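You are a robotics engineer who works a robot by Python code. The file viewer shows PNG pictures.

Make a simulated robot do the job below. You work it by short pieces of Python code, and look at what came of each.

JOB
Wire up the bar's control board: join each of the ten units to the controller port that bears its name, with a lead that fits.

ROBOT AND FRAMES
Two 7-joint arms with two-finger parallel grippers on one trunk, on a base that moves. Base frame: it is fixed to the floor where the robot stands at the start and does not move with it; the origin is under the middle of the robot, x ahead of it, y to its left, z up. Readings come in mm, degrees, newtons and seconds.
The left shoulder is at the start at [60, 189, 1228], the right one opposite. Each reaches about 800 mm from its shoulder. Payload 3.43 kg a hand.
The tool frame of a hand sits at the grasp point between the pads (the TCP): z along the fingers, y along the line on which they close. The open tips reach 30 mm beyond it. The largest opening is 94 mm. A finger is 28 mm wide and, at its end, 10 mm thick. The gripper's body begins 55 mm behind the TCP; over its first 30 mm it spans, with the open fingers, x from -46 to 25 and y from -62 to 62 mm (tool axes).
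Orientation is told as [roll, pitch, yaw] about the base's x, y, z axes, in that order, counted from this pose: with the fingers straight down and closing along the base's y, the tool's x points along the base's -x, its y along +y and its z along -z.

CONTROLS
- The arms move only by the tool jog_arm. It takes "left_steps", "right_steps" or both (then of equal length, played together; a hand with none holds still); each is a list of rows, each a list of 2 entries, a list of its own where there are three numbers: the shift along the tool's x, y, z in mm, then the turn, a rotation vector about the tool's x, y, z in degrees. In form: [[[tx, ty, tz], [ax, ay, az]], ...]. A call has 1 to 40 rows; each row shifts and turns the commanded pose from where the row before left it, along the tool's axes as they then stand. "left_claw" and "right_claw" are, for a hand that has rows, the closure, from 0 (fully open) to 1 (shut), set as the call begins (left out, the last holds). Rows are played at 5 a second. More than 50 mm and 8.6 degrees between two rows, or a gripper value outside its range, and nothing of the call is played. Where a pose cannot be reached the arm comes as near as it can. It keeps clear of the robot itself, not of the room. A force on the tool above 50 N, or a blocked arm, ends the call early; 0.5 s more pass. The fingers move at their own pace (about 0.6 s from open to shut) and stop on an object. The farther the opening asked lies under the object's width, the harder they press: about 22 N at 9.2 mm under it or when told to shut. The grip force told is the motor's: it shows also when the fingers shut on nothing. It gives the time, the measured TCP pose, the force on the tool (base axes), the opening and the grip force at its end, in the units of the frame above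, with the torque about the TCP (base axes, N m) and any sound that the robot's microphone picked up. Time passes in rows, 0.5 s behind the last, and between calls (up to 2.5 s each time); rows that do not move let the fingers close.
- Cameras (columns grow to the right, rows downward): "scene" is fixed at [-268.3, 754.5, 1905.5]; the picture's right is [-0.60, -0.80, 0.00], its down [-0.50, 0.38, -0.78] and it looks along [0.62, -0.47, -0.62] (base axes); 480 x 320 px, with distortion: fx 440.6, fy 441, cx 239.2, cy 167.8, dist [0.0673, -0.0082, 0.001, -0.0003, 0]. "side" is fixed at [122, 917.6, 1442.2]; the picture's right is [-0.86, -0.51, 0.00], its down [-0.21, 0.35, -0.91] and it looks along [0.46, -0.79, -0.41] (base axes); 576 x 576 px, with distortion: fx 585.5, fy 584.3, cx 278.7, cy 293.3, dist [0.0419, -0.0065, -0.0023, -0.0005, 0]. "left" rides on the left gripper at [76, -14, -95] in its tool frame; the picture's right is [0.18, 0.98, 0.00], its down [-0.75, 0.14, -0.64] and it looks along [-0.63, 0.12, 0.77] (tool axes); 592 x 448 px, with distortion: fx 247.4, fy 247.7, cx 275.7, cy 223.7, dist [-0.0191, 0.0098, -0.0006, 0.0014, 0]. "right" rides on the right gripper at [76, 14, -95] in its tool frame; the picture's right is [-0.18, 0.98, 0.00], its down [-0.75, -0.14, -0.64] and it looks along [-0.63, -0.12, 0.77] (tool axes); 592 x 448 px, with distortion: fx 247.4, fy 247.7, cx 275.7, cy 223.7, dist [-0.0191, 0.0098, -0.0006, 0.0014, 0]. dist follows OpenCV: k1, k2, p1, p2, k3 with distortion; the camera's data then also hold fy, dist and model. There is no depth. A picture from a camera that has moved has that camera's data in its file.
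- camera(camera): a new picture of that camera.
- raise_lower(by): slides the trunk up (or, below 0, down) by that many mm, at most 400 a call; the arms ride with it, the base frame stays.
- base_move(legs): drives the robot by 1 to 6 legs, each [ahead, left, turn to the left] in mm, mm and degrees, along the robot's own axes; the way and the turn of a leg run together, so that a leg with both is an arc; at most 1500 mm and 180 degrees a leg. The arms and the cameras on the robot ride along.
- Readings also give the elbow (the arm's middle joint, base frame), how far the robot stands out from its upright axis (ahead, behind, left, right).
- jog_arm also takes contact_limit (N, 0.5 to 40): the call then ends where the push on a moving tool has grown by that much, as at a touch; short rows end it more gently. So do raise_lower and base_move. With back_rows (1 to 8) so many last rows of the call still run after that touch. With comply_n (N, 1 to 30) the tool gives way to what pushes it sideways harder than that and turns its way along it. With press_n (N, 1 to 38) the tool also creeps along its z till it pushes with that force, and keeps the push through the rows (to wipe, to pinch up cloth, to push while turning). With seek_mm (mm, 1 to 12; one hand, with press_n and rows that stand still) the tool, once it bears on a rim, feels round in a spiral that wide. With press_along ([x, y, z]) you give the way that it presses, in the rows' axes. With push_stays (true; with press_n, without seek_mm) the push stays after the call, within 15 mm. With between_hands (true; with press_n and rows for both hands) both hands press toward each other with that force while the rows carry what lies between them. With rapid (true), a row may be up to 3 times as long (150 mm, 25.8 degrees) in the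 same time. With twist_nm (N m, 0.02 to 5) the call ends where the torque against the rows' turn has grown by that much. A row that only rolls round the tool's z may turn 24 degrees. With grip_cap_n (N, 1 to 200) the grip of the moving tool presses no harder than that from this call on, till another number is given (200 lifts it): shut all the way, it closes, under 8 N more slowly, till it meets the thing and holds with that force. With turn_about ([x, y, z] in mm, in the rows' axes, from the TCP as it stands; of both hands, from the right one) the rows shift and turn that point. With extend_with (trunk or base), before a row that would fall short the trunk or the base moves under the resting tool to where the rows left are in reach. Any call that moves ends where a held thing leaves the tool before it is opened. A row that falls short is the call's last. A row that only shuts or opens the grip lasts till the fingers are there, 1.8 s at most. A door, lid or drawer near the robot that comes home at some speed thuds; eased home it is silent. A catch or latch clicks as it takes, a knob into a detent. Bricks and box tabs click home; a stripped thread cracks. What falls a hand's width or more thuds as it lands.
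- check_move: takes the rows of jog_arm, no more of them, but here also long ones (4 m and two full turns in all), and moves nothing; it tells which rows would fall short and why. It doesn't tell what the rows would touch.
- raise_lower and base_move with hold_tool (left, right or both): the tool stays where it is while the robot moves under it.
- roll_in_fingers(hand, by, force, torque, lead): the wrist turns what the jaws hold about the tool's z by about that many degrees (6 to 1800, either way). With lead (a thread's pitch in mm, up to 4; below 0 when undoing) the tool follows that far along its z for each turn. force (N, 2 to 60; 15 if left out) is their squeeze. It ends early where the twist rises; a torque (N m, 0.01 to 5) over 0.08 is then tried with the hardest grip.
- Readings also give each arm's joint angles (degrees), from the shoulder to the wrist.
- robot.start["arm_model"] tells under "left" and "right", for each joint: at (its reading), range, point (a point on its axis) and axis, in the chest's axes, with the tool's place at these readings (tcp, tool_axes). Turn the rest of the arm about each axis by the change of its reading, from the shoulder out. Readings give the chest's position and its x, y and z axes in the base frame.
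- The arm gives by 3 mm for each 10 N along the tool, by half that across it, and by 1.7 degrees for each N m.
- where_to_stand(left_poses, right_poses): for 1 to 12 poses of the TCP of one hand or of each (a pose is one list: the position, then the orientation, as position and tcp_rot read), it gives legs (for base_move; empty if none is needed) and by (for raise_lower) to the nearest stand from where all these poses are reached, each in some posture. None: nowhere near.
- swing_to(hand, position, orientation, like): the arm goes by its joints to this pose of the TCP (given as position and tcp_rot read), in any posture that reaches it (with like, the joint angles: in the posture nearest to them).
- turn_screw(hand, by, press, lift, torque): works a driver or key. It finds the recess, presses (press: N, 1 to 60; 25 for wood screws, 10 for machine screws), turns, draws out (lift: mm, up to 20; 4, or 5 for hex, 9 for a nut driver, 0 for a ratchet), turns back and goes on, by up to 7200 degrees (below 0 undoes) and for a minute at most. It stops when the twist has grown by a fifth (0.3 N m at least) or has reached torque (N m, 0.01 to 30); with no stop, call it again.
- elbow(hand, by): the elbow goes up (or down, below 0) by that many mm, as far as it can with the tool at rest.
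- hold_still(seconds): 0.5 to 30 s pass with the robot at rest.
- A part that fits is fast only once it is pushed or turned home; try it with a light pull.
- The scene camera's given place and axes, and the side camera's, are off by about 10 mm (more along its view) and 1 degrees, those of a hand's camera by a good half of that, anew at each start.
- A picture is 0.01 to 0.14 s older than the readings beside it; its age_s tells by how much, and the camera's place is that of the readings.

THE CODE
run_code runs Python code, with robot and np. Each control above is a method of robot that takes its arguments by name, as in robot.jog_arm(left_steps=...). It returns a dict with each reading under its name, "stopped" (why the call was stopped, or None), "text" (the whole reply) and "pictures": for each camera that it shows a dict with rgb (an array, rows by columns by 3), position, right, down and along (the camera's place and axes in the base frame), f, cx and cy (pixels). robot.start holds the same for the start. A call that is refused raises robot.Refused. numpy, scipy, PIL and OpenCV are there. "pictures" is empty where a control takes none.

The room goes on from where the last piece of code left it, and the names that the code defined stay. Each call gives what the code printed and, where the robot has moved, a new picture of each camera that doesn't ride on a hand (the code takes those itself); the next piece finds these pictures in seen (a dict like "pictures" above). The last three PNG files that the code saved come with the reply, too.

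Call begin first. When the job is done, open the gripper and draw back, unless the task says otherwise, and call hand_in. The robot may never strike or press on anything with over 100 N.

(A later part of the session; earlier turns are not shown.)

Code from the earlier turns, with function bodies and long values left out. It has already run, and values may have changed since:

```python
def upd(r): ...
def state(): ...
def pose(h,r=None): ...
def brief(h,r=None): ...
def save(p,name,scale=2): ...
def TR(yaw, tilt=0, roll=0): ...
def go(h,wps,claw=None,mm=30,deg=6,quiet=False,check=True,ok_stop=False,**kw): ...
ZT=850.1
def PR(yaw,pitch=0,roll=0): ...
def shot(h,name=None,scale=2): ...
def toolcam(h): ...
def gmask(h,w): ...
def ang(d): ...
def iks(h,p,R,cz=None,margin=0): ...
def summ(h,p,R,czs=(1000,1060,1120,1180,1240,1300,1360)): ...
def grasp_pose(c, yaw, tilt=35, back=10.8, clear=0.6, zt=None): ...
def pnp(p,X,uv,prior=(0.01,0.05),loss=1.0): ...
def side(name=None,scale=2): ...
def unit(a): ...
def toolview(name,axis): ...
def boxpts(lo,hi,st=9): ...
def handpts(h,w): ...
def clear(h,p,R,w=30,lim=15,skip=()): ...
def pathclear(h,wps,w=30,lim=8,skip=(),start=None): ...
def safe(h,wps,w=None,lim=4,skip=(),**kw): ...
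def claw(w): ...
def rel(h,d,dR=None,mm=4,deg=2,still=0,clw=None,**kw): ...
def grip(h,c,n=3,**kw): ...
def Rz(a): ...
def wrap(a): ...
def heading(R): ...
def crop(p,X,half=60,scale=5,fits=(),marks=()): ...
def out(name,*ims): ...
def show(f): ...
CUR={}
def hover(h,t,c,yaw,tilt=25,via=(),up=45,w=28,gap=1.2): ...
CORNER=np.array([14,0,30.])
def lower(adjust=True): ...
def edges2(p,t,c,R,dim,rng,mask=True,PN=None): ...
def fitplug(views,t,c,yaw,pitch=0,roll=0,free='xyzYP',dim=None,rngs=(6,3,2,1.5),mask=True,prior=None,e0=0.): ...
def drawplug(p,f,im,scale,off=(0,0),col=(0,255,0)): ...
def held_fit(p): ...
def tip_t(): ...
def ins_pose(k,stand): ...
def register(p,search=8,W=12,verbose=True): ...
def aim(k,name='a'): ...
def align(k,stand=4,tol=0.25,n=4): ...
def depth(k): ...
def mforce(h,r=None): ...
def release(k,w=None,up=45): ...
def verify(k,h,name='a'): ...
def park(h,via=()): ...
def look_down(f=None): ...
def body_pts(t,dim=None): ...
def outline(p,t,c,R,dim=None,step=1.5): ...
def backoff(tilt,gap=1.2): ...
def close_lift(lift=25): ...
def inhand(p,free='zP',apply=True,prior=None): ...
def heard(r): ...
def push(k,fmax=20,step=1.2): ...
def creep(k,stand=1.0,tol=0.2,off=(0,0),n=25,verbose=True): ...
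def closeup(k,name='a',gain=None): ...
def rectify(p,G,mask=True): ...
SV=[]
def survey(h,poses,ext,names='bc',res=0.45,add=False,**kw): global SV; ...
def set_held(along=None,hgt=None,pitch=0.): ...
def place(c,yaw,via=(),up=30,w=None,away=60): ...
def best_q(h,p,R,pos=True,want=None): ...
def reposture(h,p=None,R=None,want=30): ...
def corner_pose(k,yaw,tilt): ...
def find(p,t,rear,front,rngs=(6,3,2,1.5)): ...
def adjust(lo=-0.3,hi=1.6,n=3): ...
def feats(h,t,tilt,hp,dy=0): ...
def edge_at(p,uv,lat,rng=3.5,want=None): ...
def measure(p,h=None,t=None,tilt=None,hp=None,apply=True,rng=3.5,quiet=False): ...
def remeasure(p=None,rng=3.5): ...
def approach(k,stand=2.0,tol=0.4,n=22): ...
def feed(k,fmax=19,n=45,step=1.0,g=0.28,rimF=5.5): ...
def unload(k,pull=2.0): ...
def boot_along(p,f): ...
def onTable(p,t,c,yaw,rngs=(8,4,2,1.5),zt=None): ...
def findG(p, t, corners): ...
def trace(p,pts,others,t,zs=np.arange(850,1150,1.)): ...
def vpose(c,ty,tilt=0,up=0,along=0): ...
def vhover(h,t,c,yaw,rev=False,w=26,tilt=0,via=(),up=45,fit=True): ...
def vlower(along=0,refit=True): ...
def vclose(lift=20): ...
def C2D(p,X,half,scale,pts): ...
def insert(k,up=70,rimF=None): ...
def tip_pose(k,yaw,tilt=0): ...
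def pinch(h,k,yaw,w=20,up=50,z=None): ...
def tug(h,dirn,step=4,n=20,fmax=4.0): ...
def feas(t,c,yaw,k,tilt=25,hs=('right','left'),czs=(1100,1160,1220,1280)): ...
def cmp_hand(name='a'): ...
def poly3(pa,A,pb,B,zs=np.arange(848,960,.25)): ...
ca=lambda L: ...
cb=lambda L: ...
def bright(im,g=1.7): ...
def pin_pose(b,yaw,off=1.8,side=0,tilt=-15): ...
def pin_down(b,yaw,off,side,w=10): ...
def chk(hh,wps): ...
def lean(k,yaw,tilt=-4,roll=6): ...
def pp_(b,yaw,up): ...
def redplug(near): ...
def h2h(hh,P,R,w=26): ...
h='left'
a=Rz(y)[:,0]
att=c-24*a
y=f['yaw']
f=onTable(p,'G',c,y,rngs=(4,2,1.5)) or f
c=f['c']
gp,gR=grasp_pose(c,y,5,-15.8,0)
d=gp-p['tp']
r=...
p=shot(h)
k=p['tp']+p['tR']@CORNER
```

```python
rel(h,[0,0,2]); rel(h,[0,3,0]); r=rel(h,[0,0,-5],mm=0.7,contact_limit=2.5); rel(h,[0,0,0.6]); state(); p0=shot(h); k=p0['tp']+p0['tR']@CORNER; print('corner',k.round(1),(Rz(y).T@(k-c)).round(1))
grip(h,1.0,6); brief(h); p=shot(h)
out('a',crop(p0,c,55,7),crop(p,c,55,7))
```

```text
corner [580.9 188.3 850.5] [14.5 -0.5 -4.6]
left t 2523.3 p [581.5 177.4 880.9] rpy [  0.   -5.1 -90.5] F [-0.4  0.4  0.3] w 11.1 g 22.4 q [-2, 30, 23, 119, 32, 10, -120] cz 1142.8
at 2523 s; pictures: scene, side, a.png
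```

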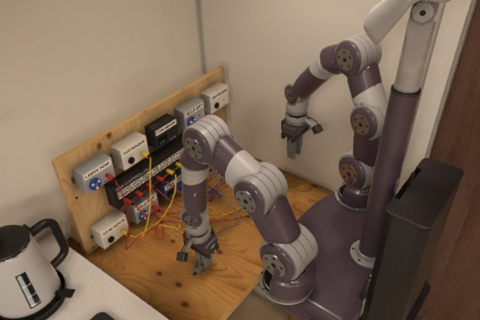

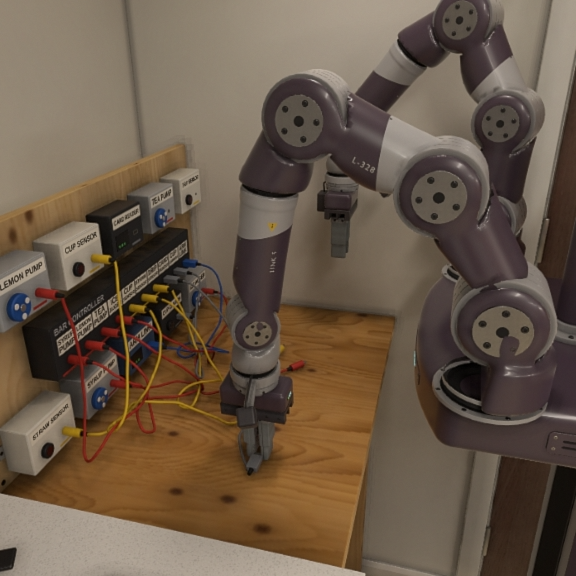

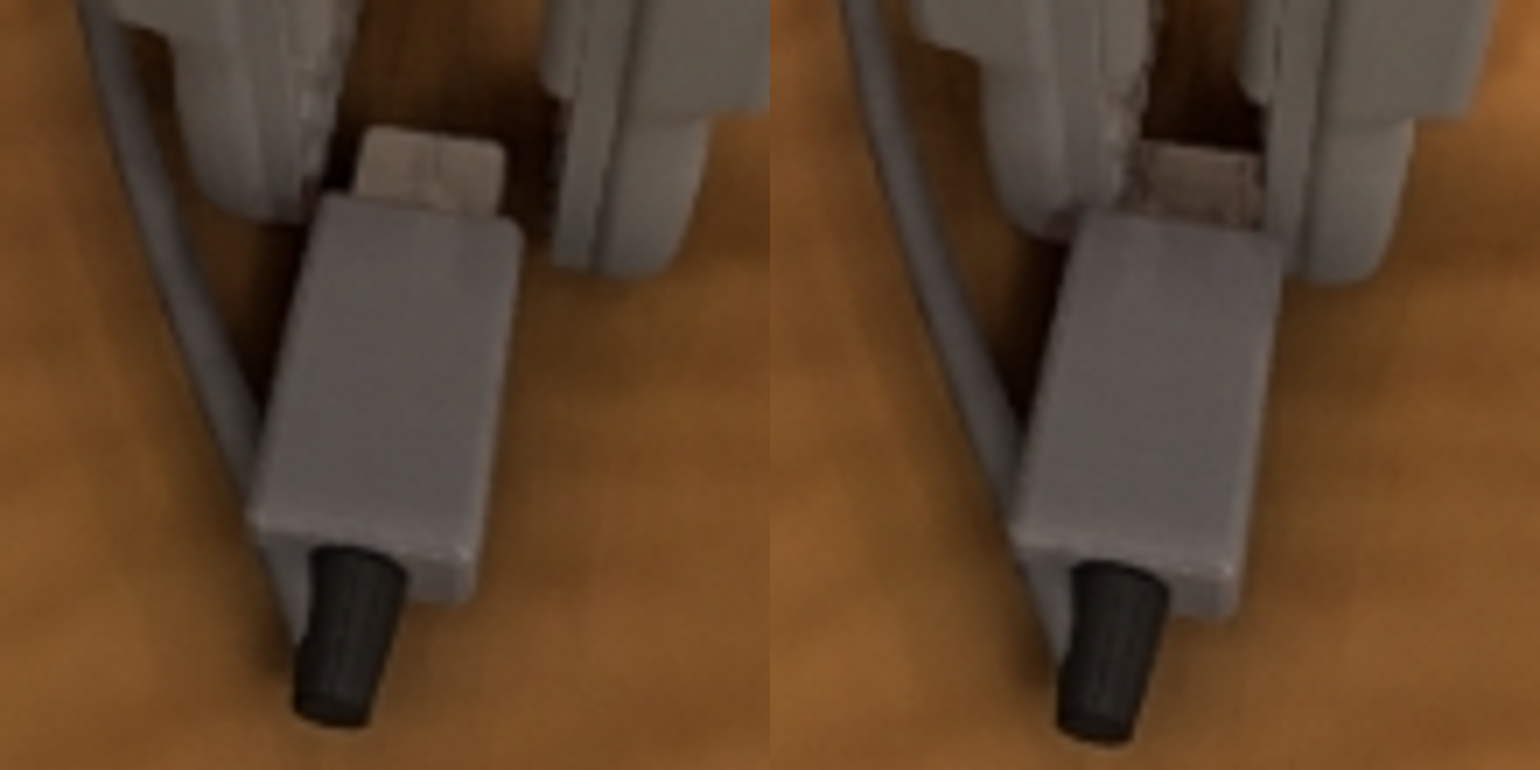

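```python
P0,R0_=pose(h); att=np.array([581,228.5,0.])
wps=[(P0+[0,0,4],R0_)]
for s in (0.25,0.5,0.75,1):
    Q=Rz(-47*s); d=P0-att; wps.append((att+Q@d+[-8*s,0,4],Q@R0_))
print(chk(h,wps))
go(h,wps,mm=6,deg=4,contact_limit=3); state(); p0=shot(h)
r=rel(h,[0,0,-9],mm=0.8,contact_limit=2.5); brief(h); grip(h,claw(20),5); rel(h,[0,0,20],mm=4,contact_limit=4); rel(h,[0,0,30],mm=10); state(); p=shot(h,'b')
cc=att+[-8,0,855]+24*Rz(-137)[:,0]; f=onTable(p,'G',cc,-137); print(show(f)); out('a',crop(p0,cc,65,6),crop(p,cc,65,6,[f]))
```

```text
every row is in reach
left t 2526.4 p [537.  192.  885.7] rpy [  -0.2   -4.8 -137.3] F [-0.1  0.3 -0.7] w 11.1 g 21.7 q [0, 21, 34, 119, 18, 10, -154] cz 1142.8 
left t 2529.4 p [537.1 192.4 880.1] rpy [  -0.2   -4.8 -137.3] F [ 0.  -0.3  0.5] w 11.1 g 21.9 q [0, 21, 35, 119, 19, 10, -156] cz 1142.8 STOP: stopped in row 10 (left hand): the force on the tool changed by as much as was asked; the commanded pose now lies on the row's line, as far along as the tool got
c [556.  212.7 855.1] yaw -138.1 pitch 0.0 rms 0.64 n [(963, 0.71)]
at 2534 s; pictures: scene, side, b.png, a.png
```

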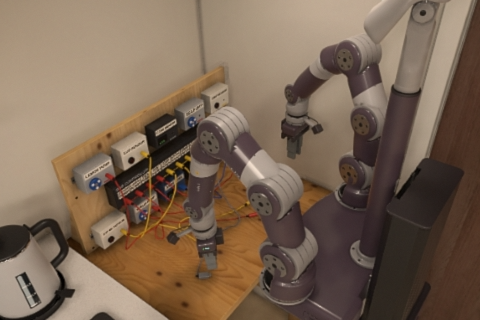

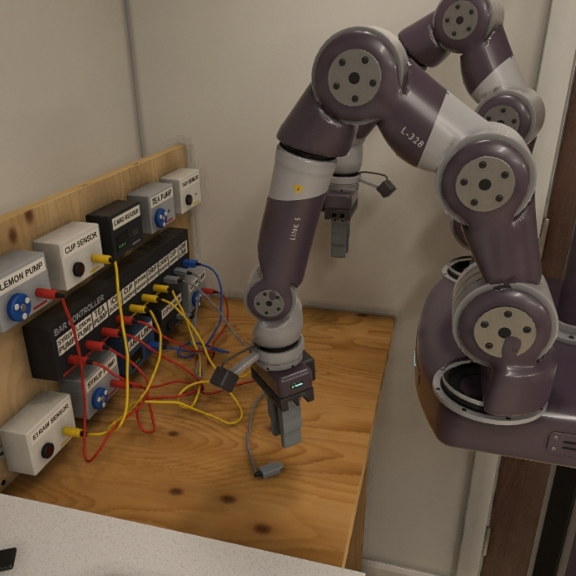

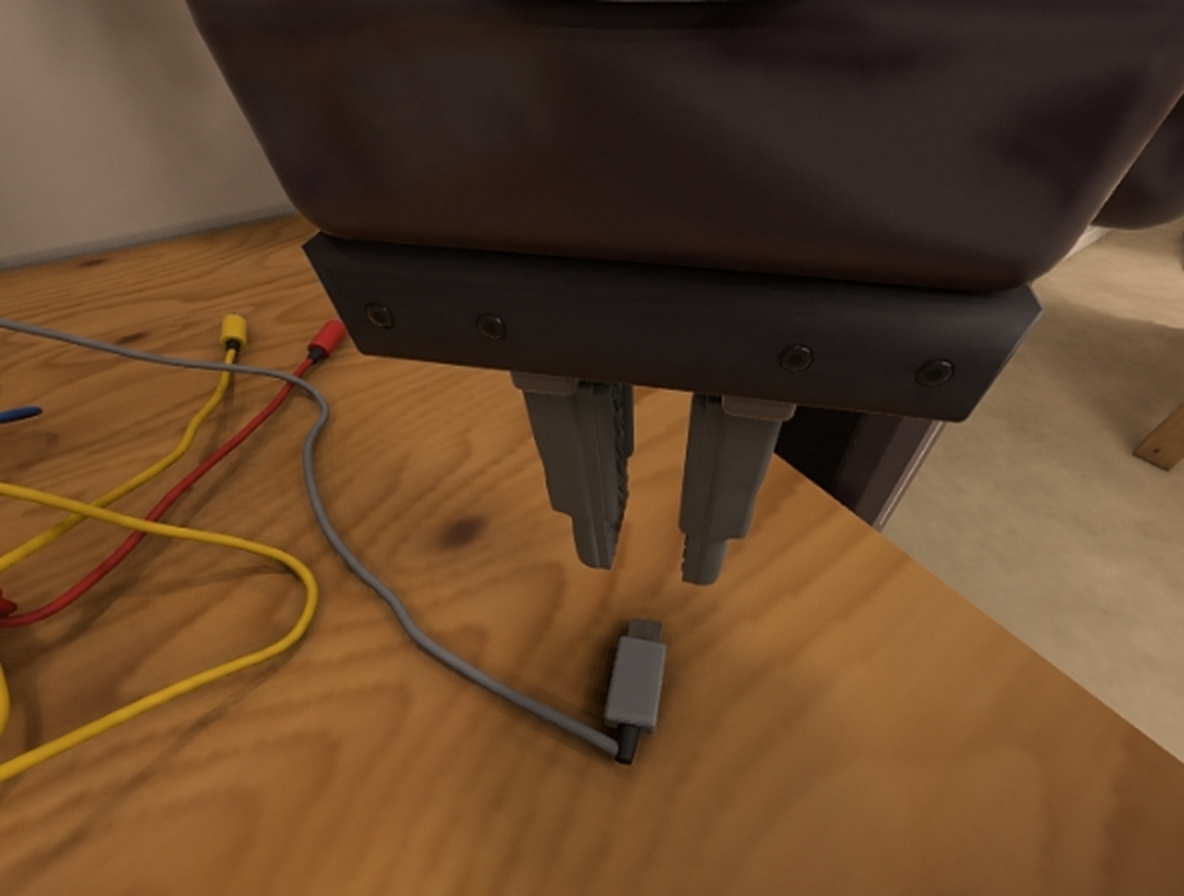

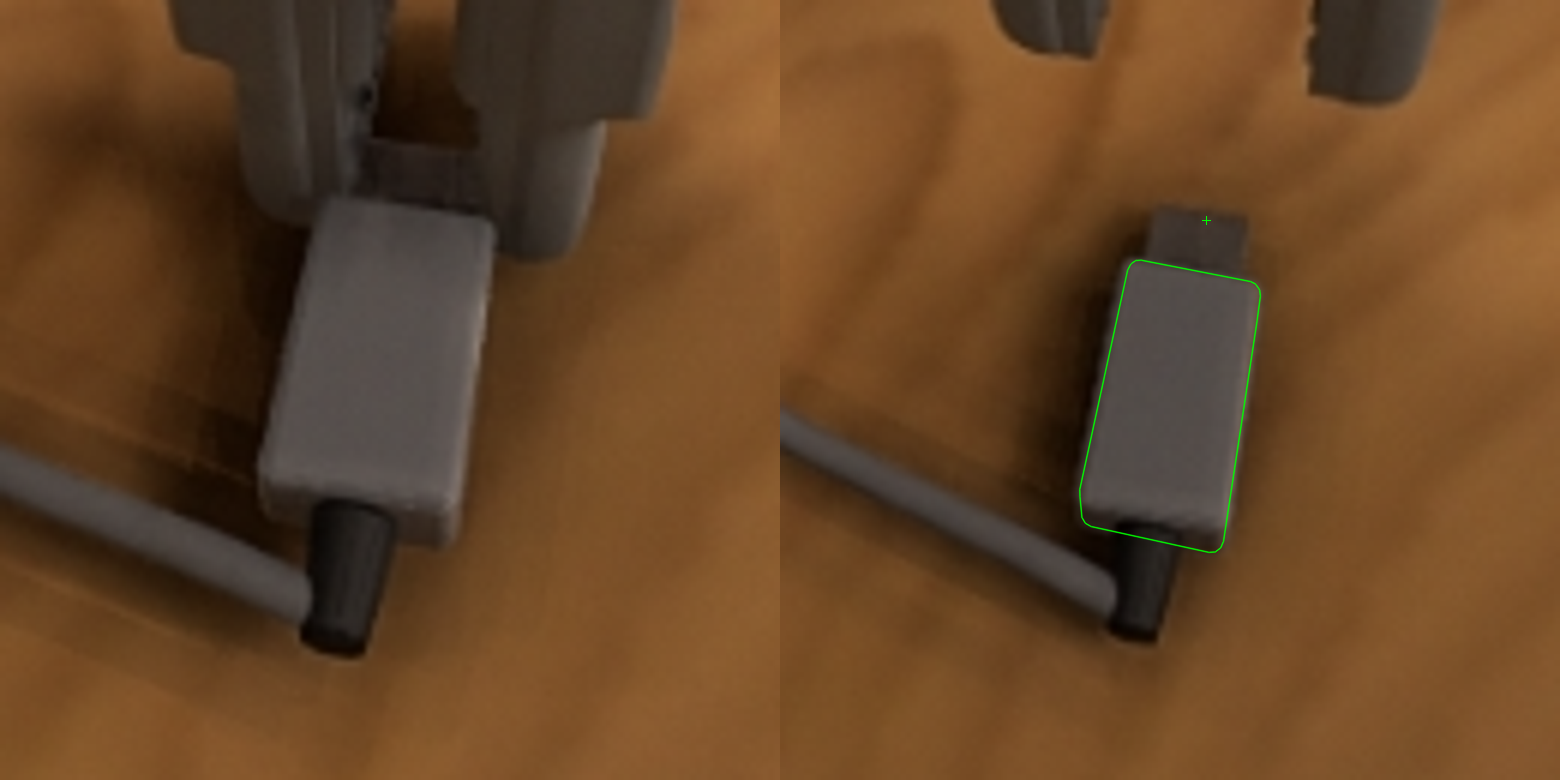

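```python
CUR['name']='GAr'
hover(h,'G',f['c'],f['yaw'],25,w=23,up=45)
lower()
```

```text
clear [(1.1, 'finger', 'table')]
left t 2535.0 p [564.3 220.7 926. ] rpy [   0.1  -25.3 -138. ] F [-0.1 -0.2  0. ] w 23.0 g 0.0 q [12, 29, 23, 106, 18, 45, -165] cz 1142.5 
c [555.  212.2 855.1] yaw -137.3 pitch 0.0 rms 0.18 n [(964, 0.59)]
16 up c [554.8 210.7 855.1] yaw -138.1 pitch 0.0 rms 0.24 n [(965, 0.65)]
left t 2541.3 p [563.6 221.3 883.3] rpy [   0.   -24.8 -137.5] F [-0.5  0.  -0.1] w 23.0 g 0.0 q [12, 35, 26, 103, 20, 39, -167] cz 1142.5 STOP: stopped in row 11 (left hand): the force on the tool changed by as much as was asked; the commanded pose now lies on the row's line, as far along as the tool got
corner z -0.1
c [556.4 212.8 856. ] yaw -136.8 pitch 0.0 rms 0.39 n [(966, 0.47)]
plug middle from corner: along 11.6 (want 12.8) side 0.9 up 6.0 yaw diff 0.7
at 2542 s; pictures: scene, side, b.png, a.png
```

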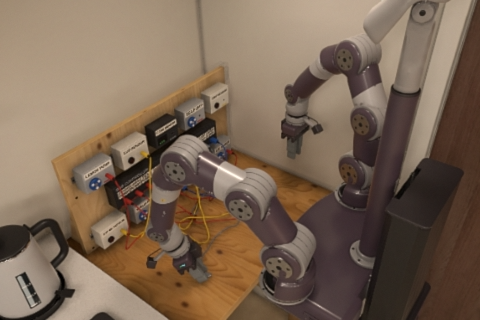

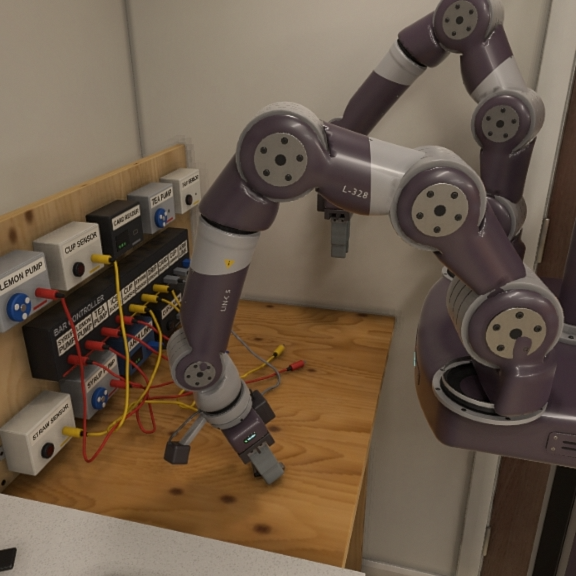

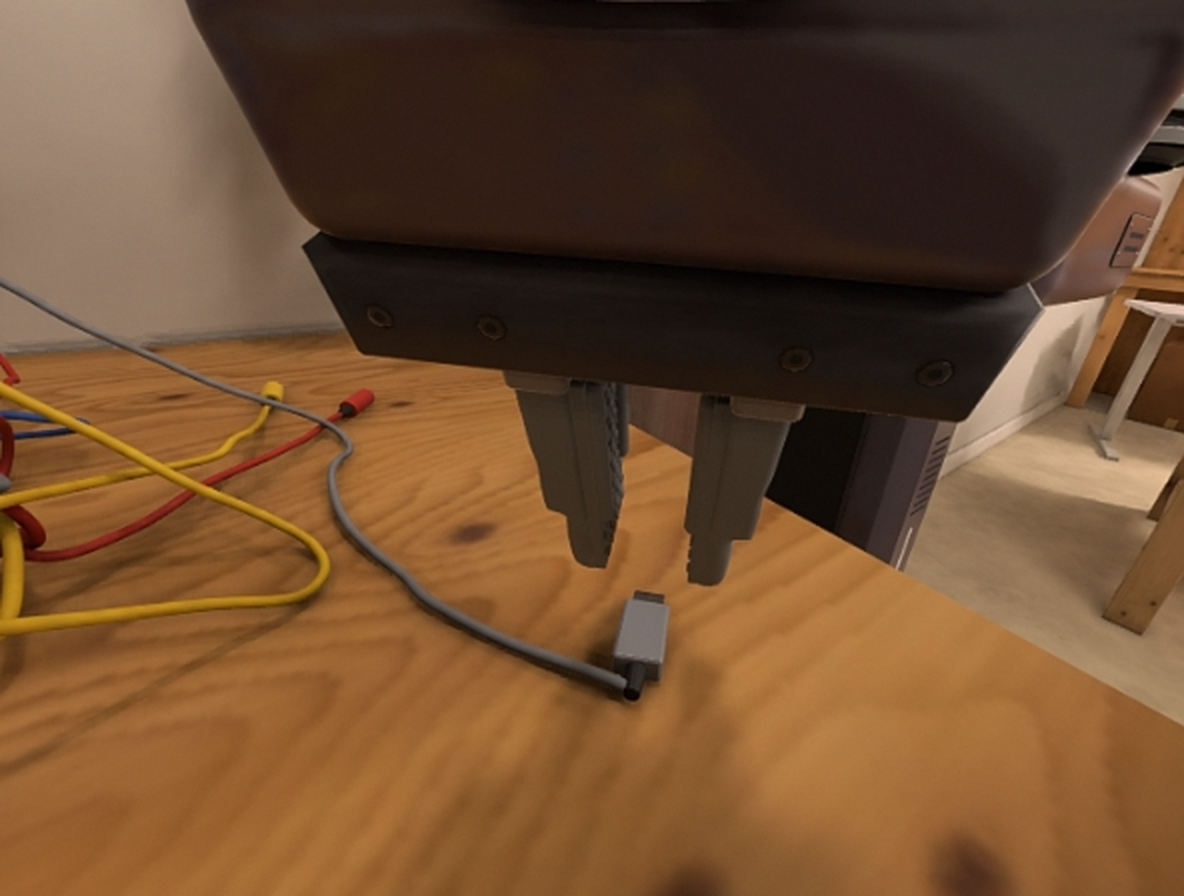

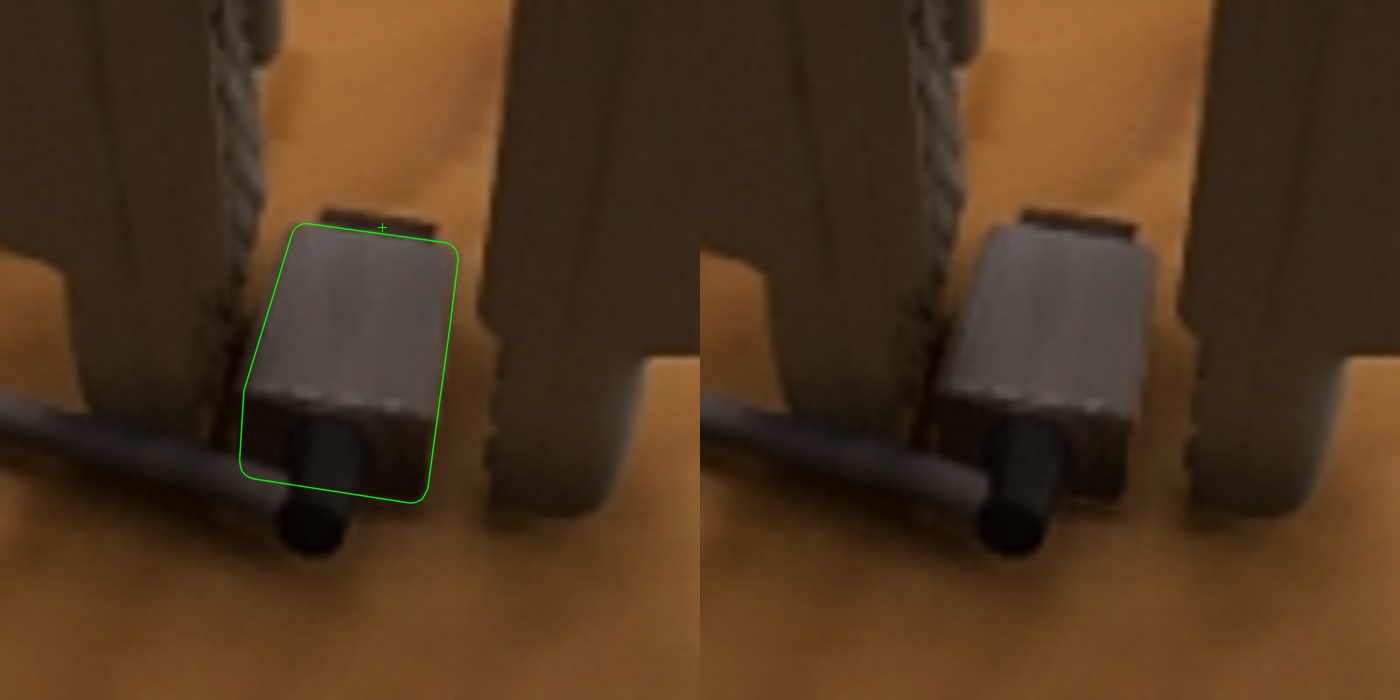

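```python
Q=Rz(heading(pose(h)[1])); rel(h,[0,0,0.6]); rel(h,Q@[-1.7,0.6,0]); rel(h,[0,0,-4],mm=0.7,contact_limit=2.5); state(); look_down()
```

```text
corner z -0.2
c [557.2 213.5 855.9] yaw -138.6 pitch 0.0 rms 0.25 n [(967, 0.4)]
plug middle from corner: along 11.9 (want 12.8) side -1.5 up 6.0 yaw diff -1.2
at 2545 s; pictures: scene, side, a.png
```

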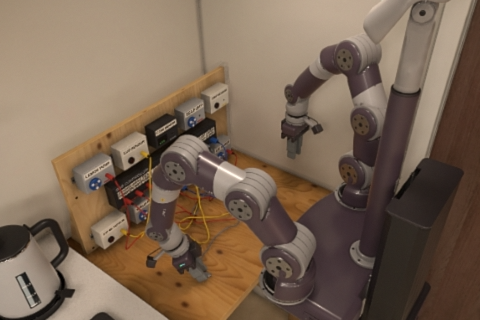

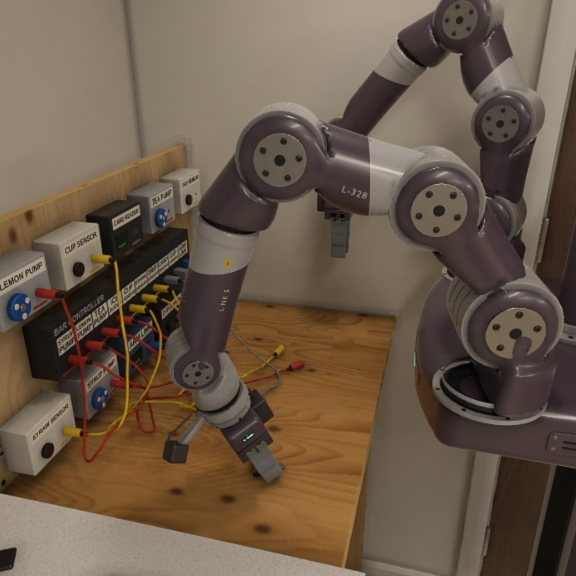

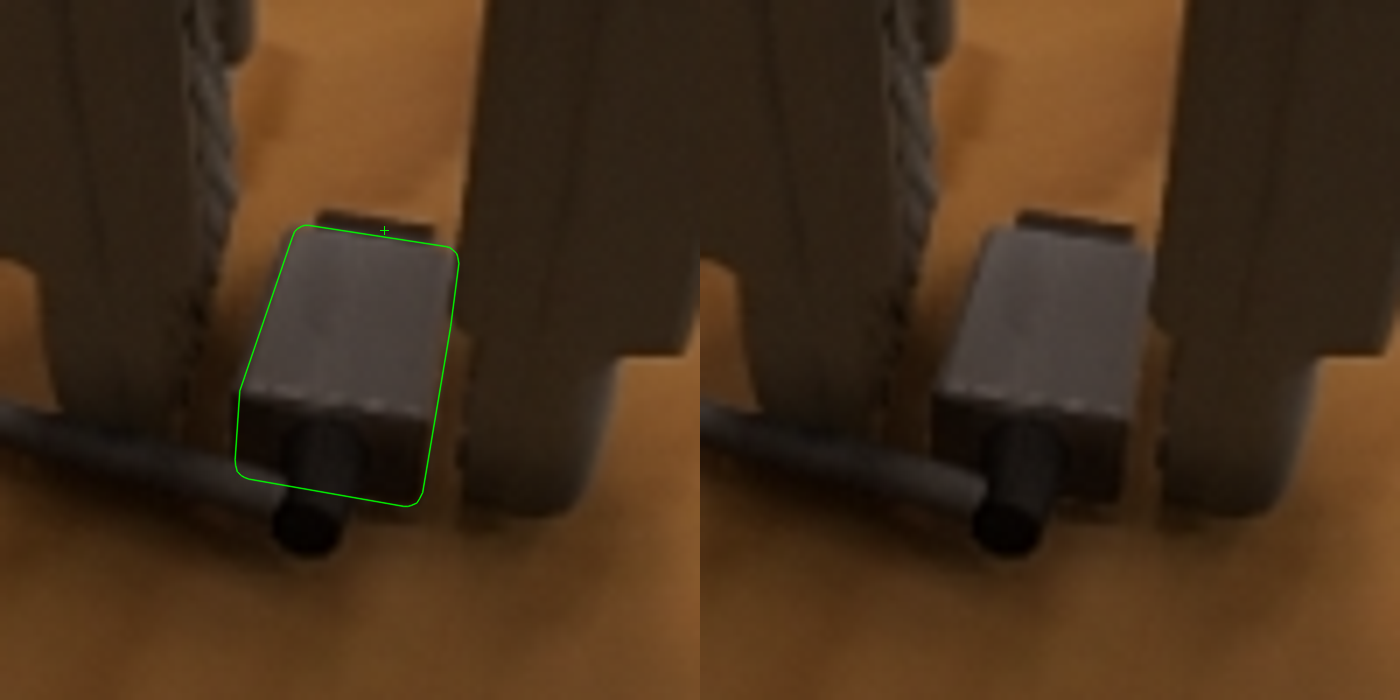

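```python
rel(h,[0,0,0.6]); rel(h,Q@[-1.5,-0.9,0]); rel(h,[0,0,-4],mm=0.7,contact_limit=2.5); state(); look_down()
```

```text
corner z 0.3
c [558.  213.5 856.4] yaw -139.0 pitch 0.0 rms 0.53 n [(968, 0.53)]
plug middle from corner: along 11.9 (want 12.8) side 0.4 up 6.0 yaw diff -1.5
at 2547 s; pictures: scene, side, a.png
```

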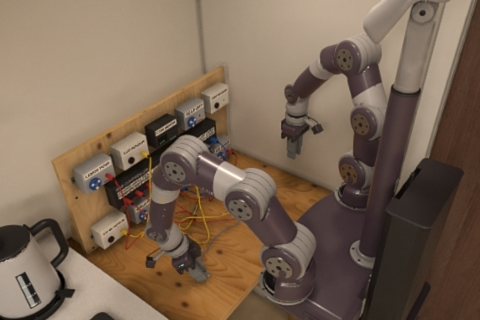

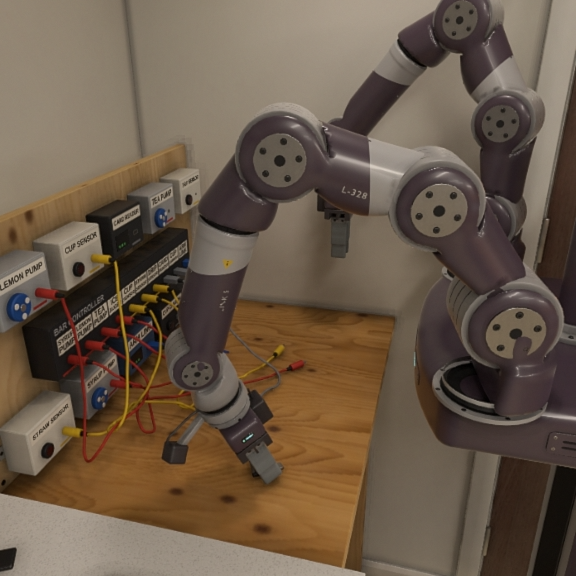

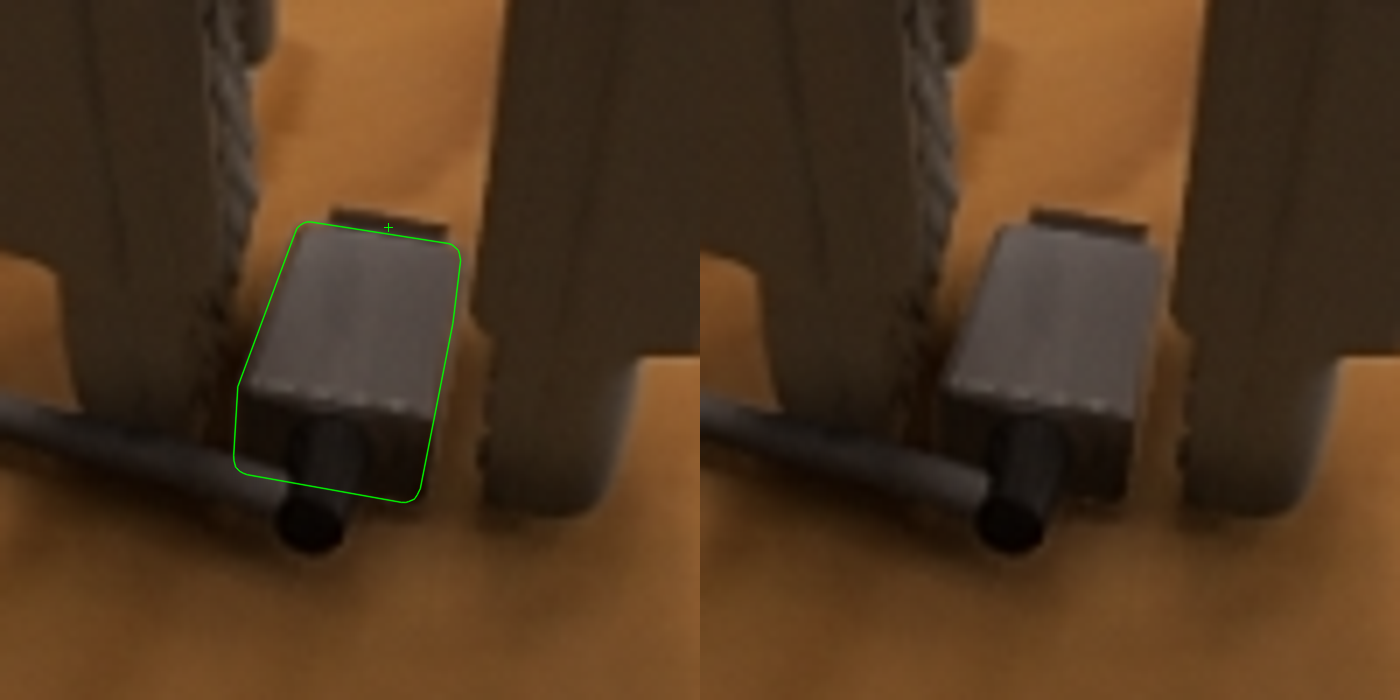

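```python
rel(h,[0,0,0.4]); grip(h,claw(18.5),4); rel(h,Q@[-1.1,0.1,0]); rel(h,[0,0,-4],mm=0.7,contact_limit=2.5); state(); brief(h); look_down()
```

```text
left t 2550.7 p [568.  221.7 883.1] rpy [   0.   -24.9 -137.5] F [-0.3  0.8  1.7] w 19.0 g 0.1 q [12, 35, 26, 102, 19, 40, -167] cz 1142.2 
corner z -0.4
c [558.9 214.8 855.7] yaw -137.4 pitch 0.0 rms 0.33 n [(969, 0.19)]
plug middle from corner: along 12.6 (want 12.8) side 0.2 up 6.0 yaw diff 0.1
at 2551 s; pictures: scene, side, a.png
```

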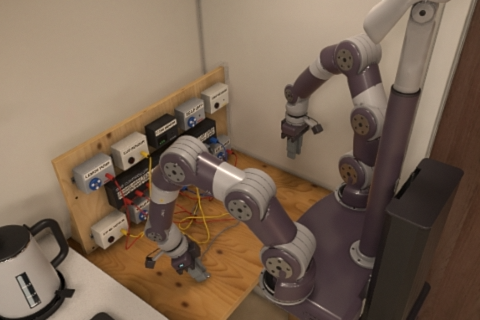

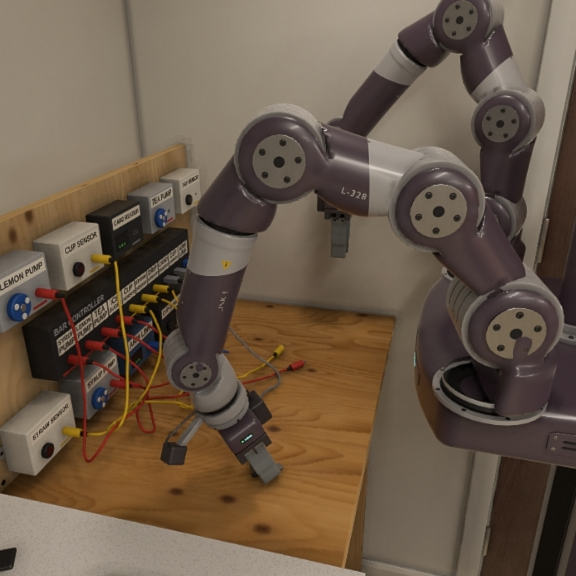

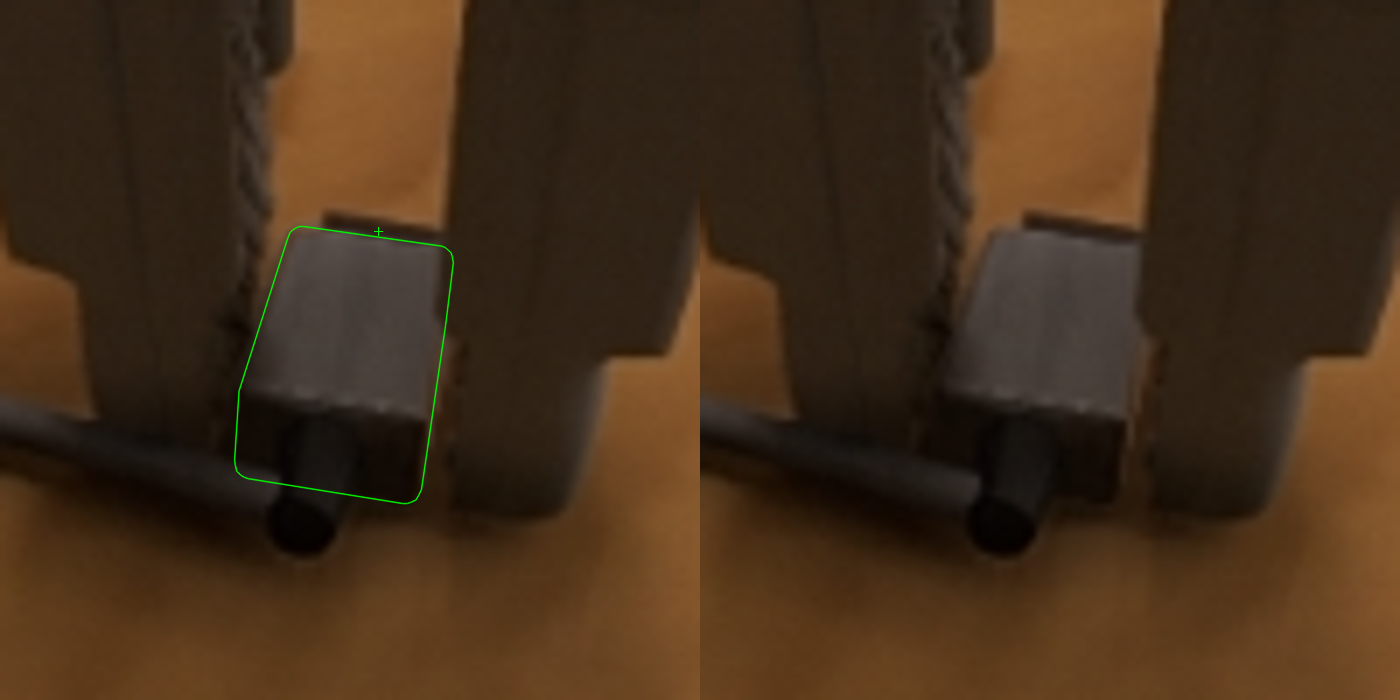

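```python
close_lift(25); print(CUR['hp']); measure(CUR['ref'],apply=False)
```

```text
left t 2552.2 p [567.4 220.5 883.1] rpy [  -0.1  -25.  -137.6] F [-0.6  0.6 -0.1] w 16.1 g 21.9 q [12, 35, 26, 102, 19, 40, -167] cz 1142.2 
left t 2554.8 p [566.3 220.8 907.8] rpy [   0.   -25.  -137.6] F [ 0.3  0.1 -0.5] w 16.1 g 21.8 q [12, 32, 25, 104, 18, 43, -165] cz 1142.2 
(np.float64(12.647563750885258), np.float64(6.0), 0.0)
measure: h 7.54 pitch 2.0 (was 6.00 0.0) contrast 116 43  tip dz 2.34
at 2555 s; pictures: scene, side, a.png, b.png
```

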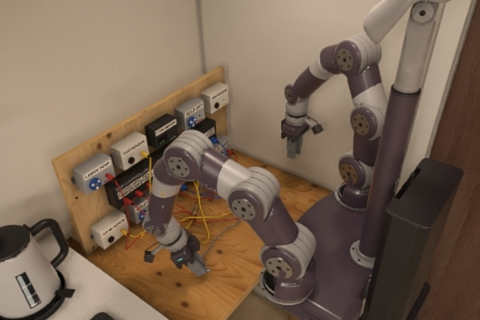

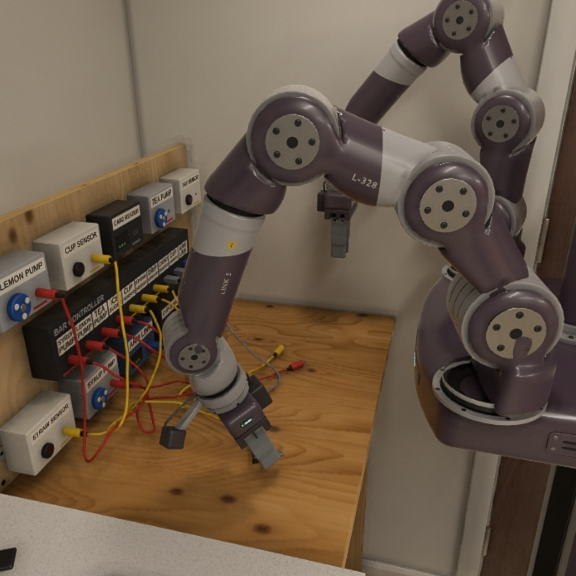

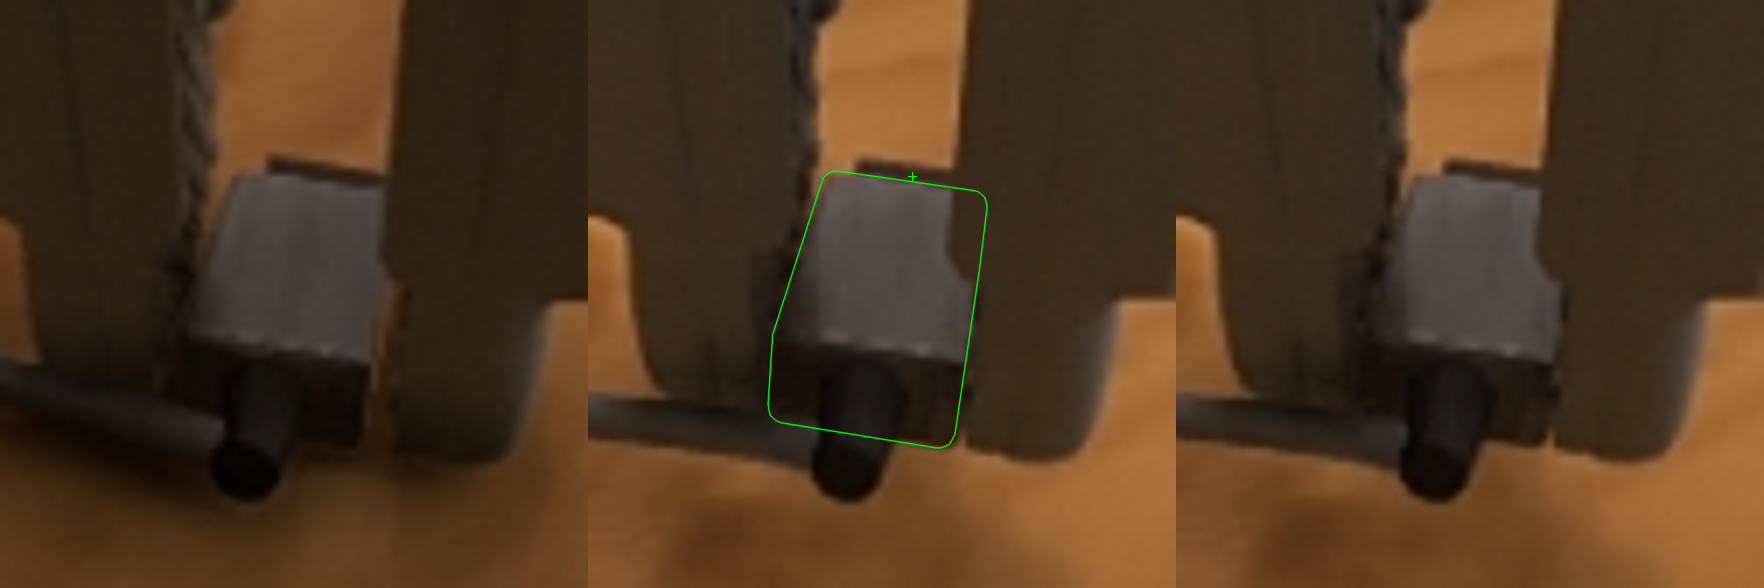

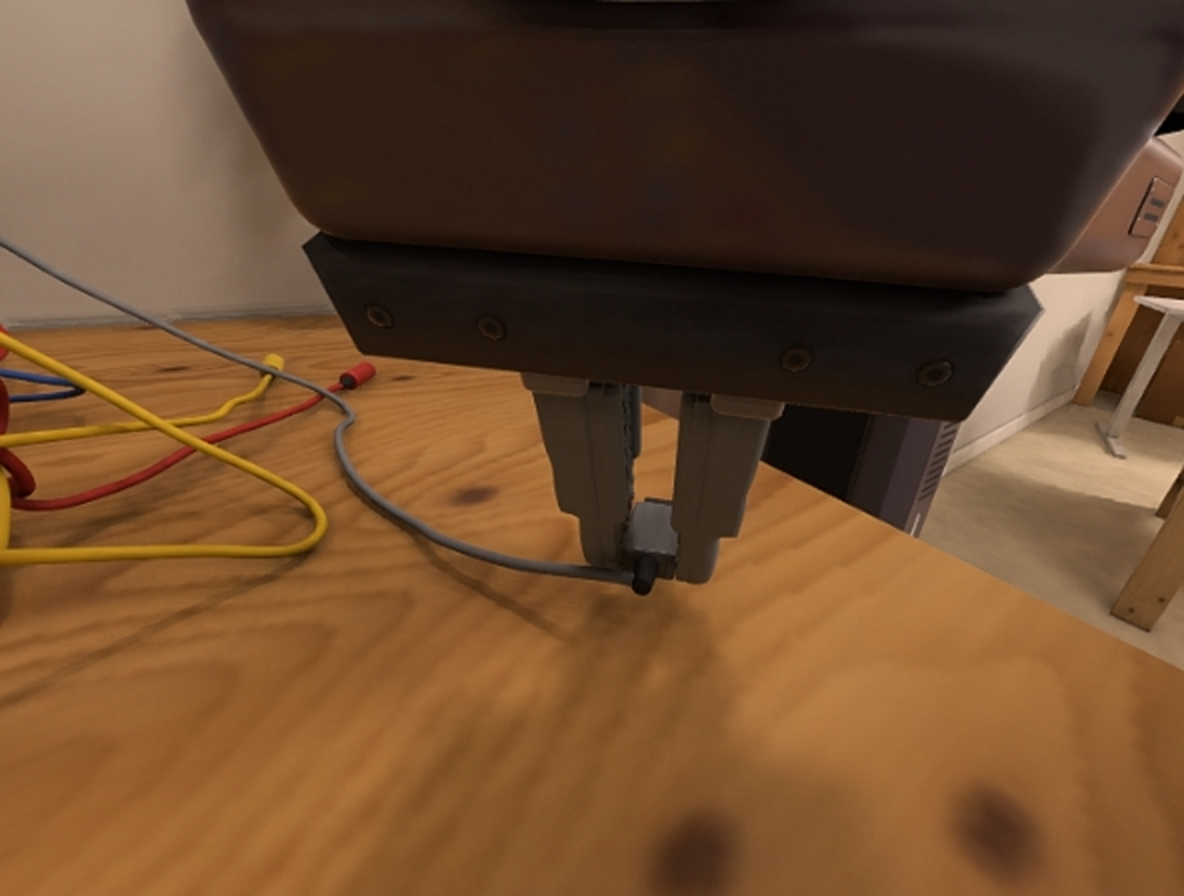

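```python
set_held(12.4,5.7,-0.5)
ip,iR=ins_pose('t2',22); print(ip.round(1))
safe(h,[([570,185,970],TR(-130,25))],contact_limit=3)
r=upd(robot.raise_lower(by=75)); brief(h)
wps=[([600,110,1100],TR(-95,25)),([670,40,1135],TR(-45,25)),(ip-[25,0,0],iR),(ip,iR)]
print(chk(h,wps), h2h(h,ip,iR))
safe(h,wps,contact_limit=3,mm=20); state(); aim('t2','c'); cmp_hand(); save(CUR['pic'],'b')
```

```text
[ 800.6  -10.4 1147.4]
left t 2558.1 p [569.2 188.6 969.8] rpy [   0.3  -24.9 -130.2] F [ 0.3 -0.1  0. ] w 16.1 g 21.8 q [8, 22, 22, 109, 22, 48, -156] cz 1142.2 
left t 2559.6 p [ 570.5  188.8 1044. ] rpy [   0.5  -24.9 -130.2] F [-0.7 -1.6  0.9] w 16.1 g 22.0 q [8, 22, 22, 109, 22, 48, -156] cz 1215.4 
every row is in reach 188.0
left t 2574.2 p [ 800.3   -9.1 1145.4] rpy [  0.2 -25.6   0.1] F [-0.3 -0.   0.1] w 16.3 g 22.4 q [-26, 40, -1, 81, -18, 38, 39] cz 1216.0 
register n 181 med 0.08 dtcp [-0.98 -0.36 -0.14] drot [-0.07  0.04 -0.12]
socket - tip [21.82 -0.51  1.76] axis yaw 0.0 pitch 0.0
at 2575 s; pictures: scene, side, c.png, a.png, b.png
```

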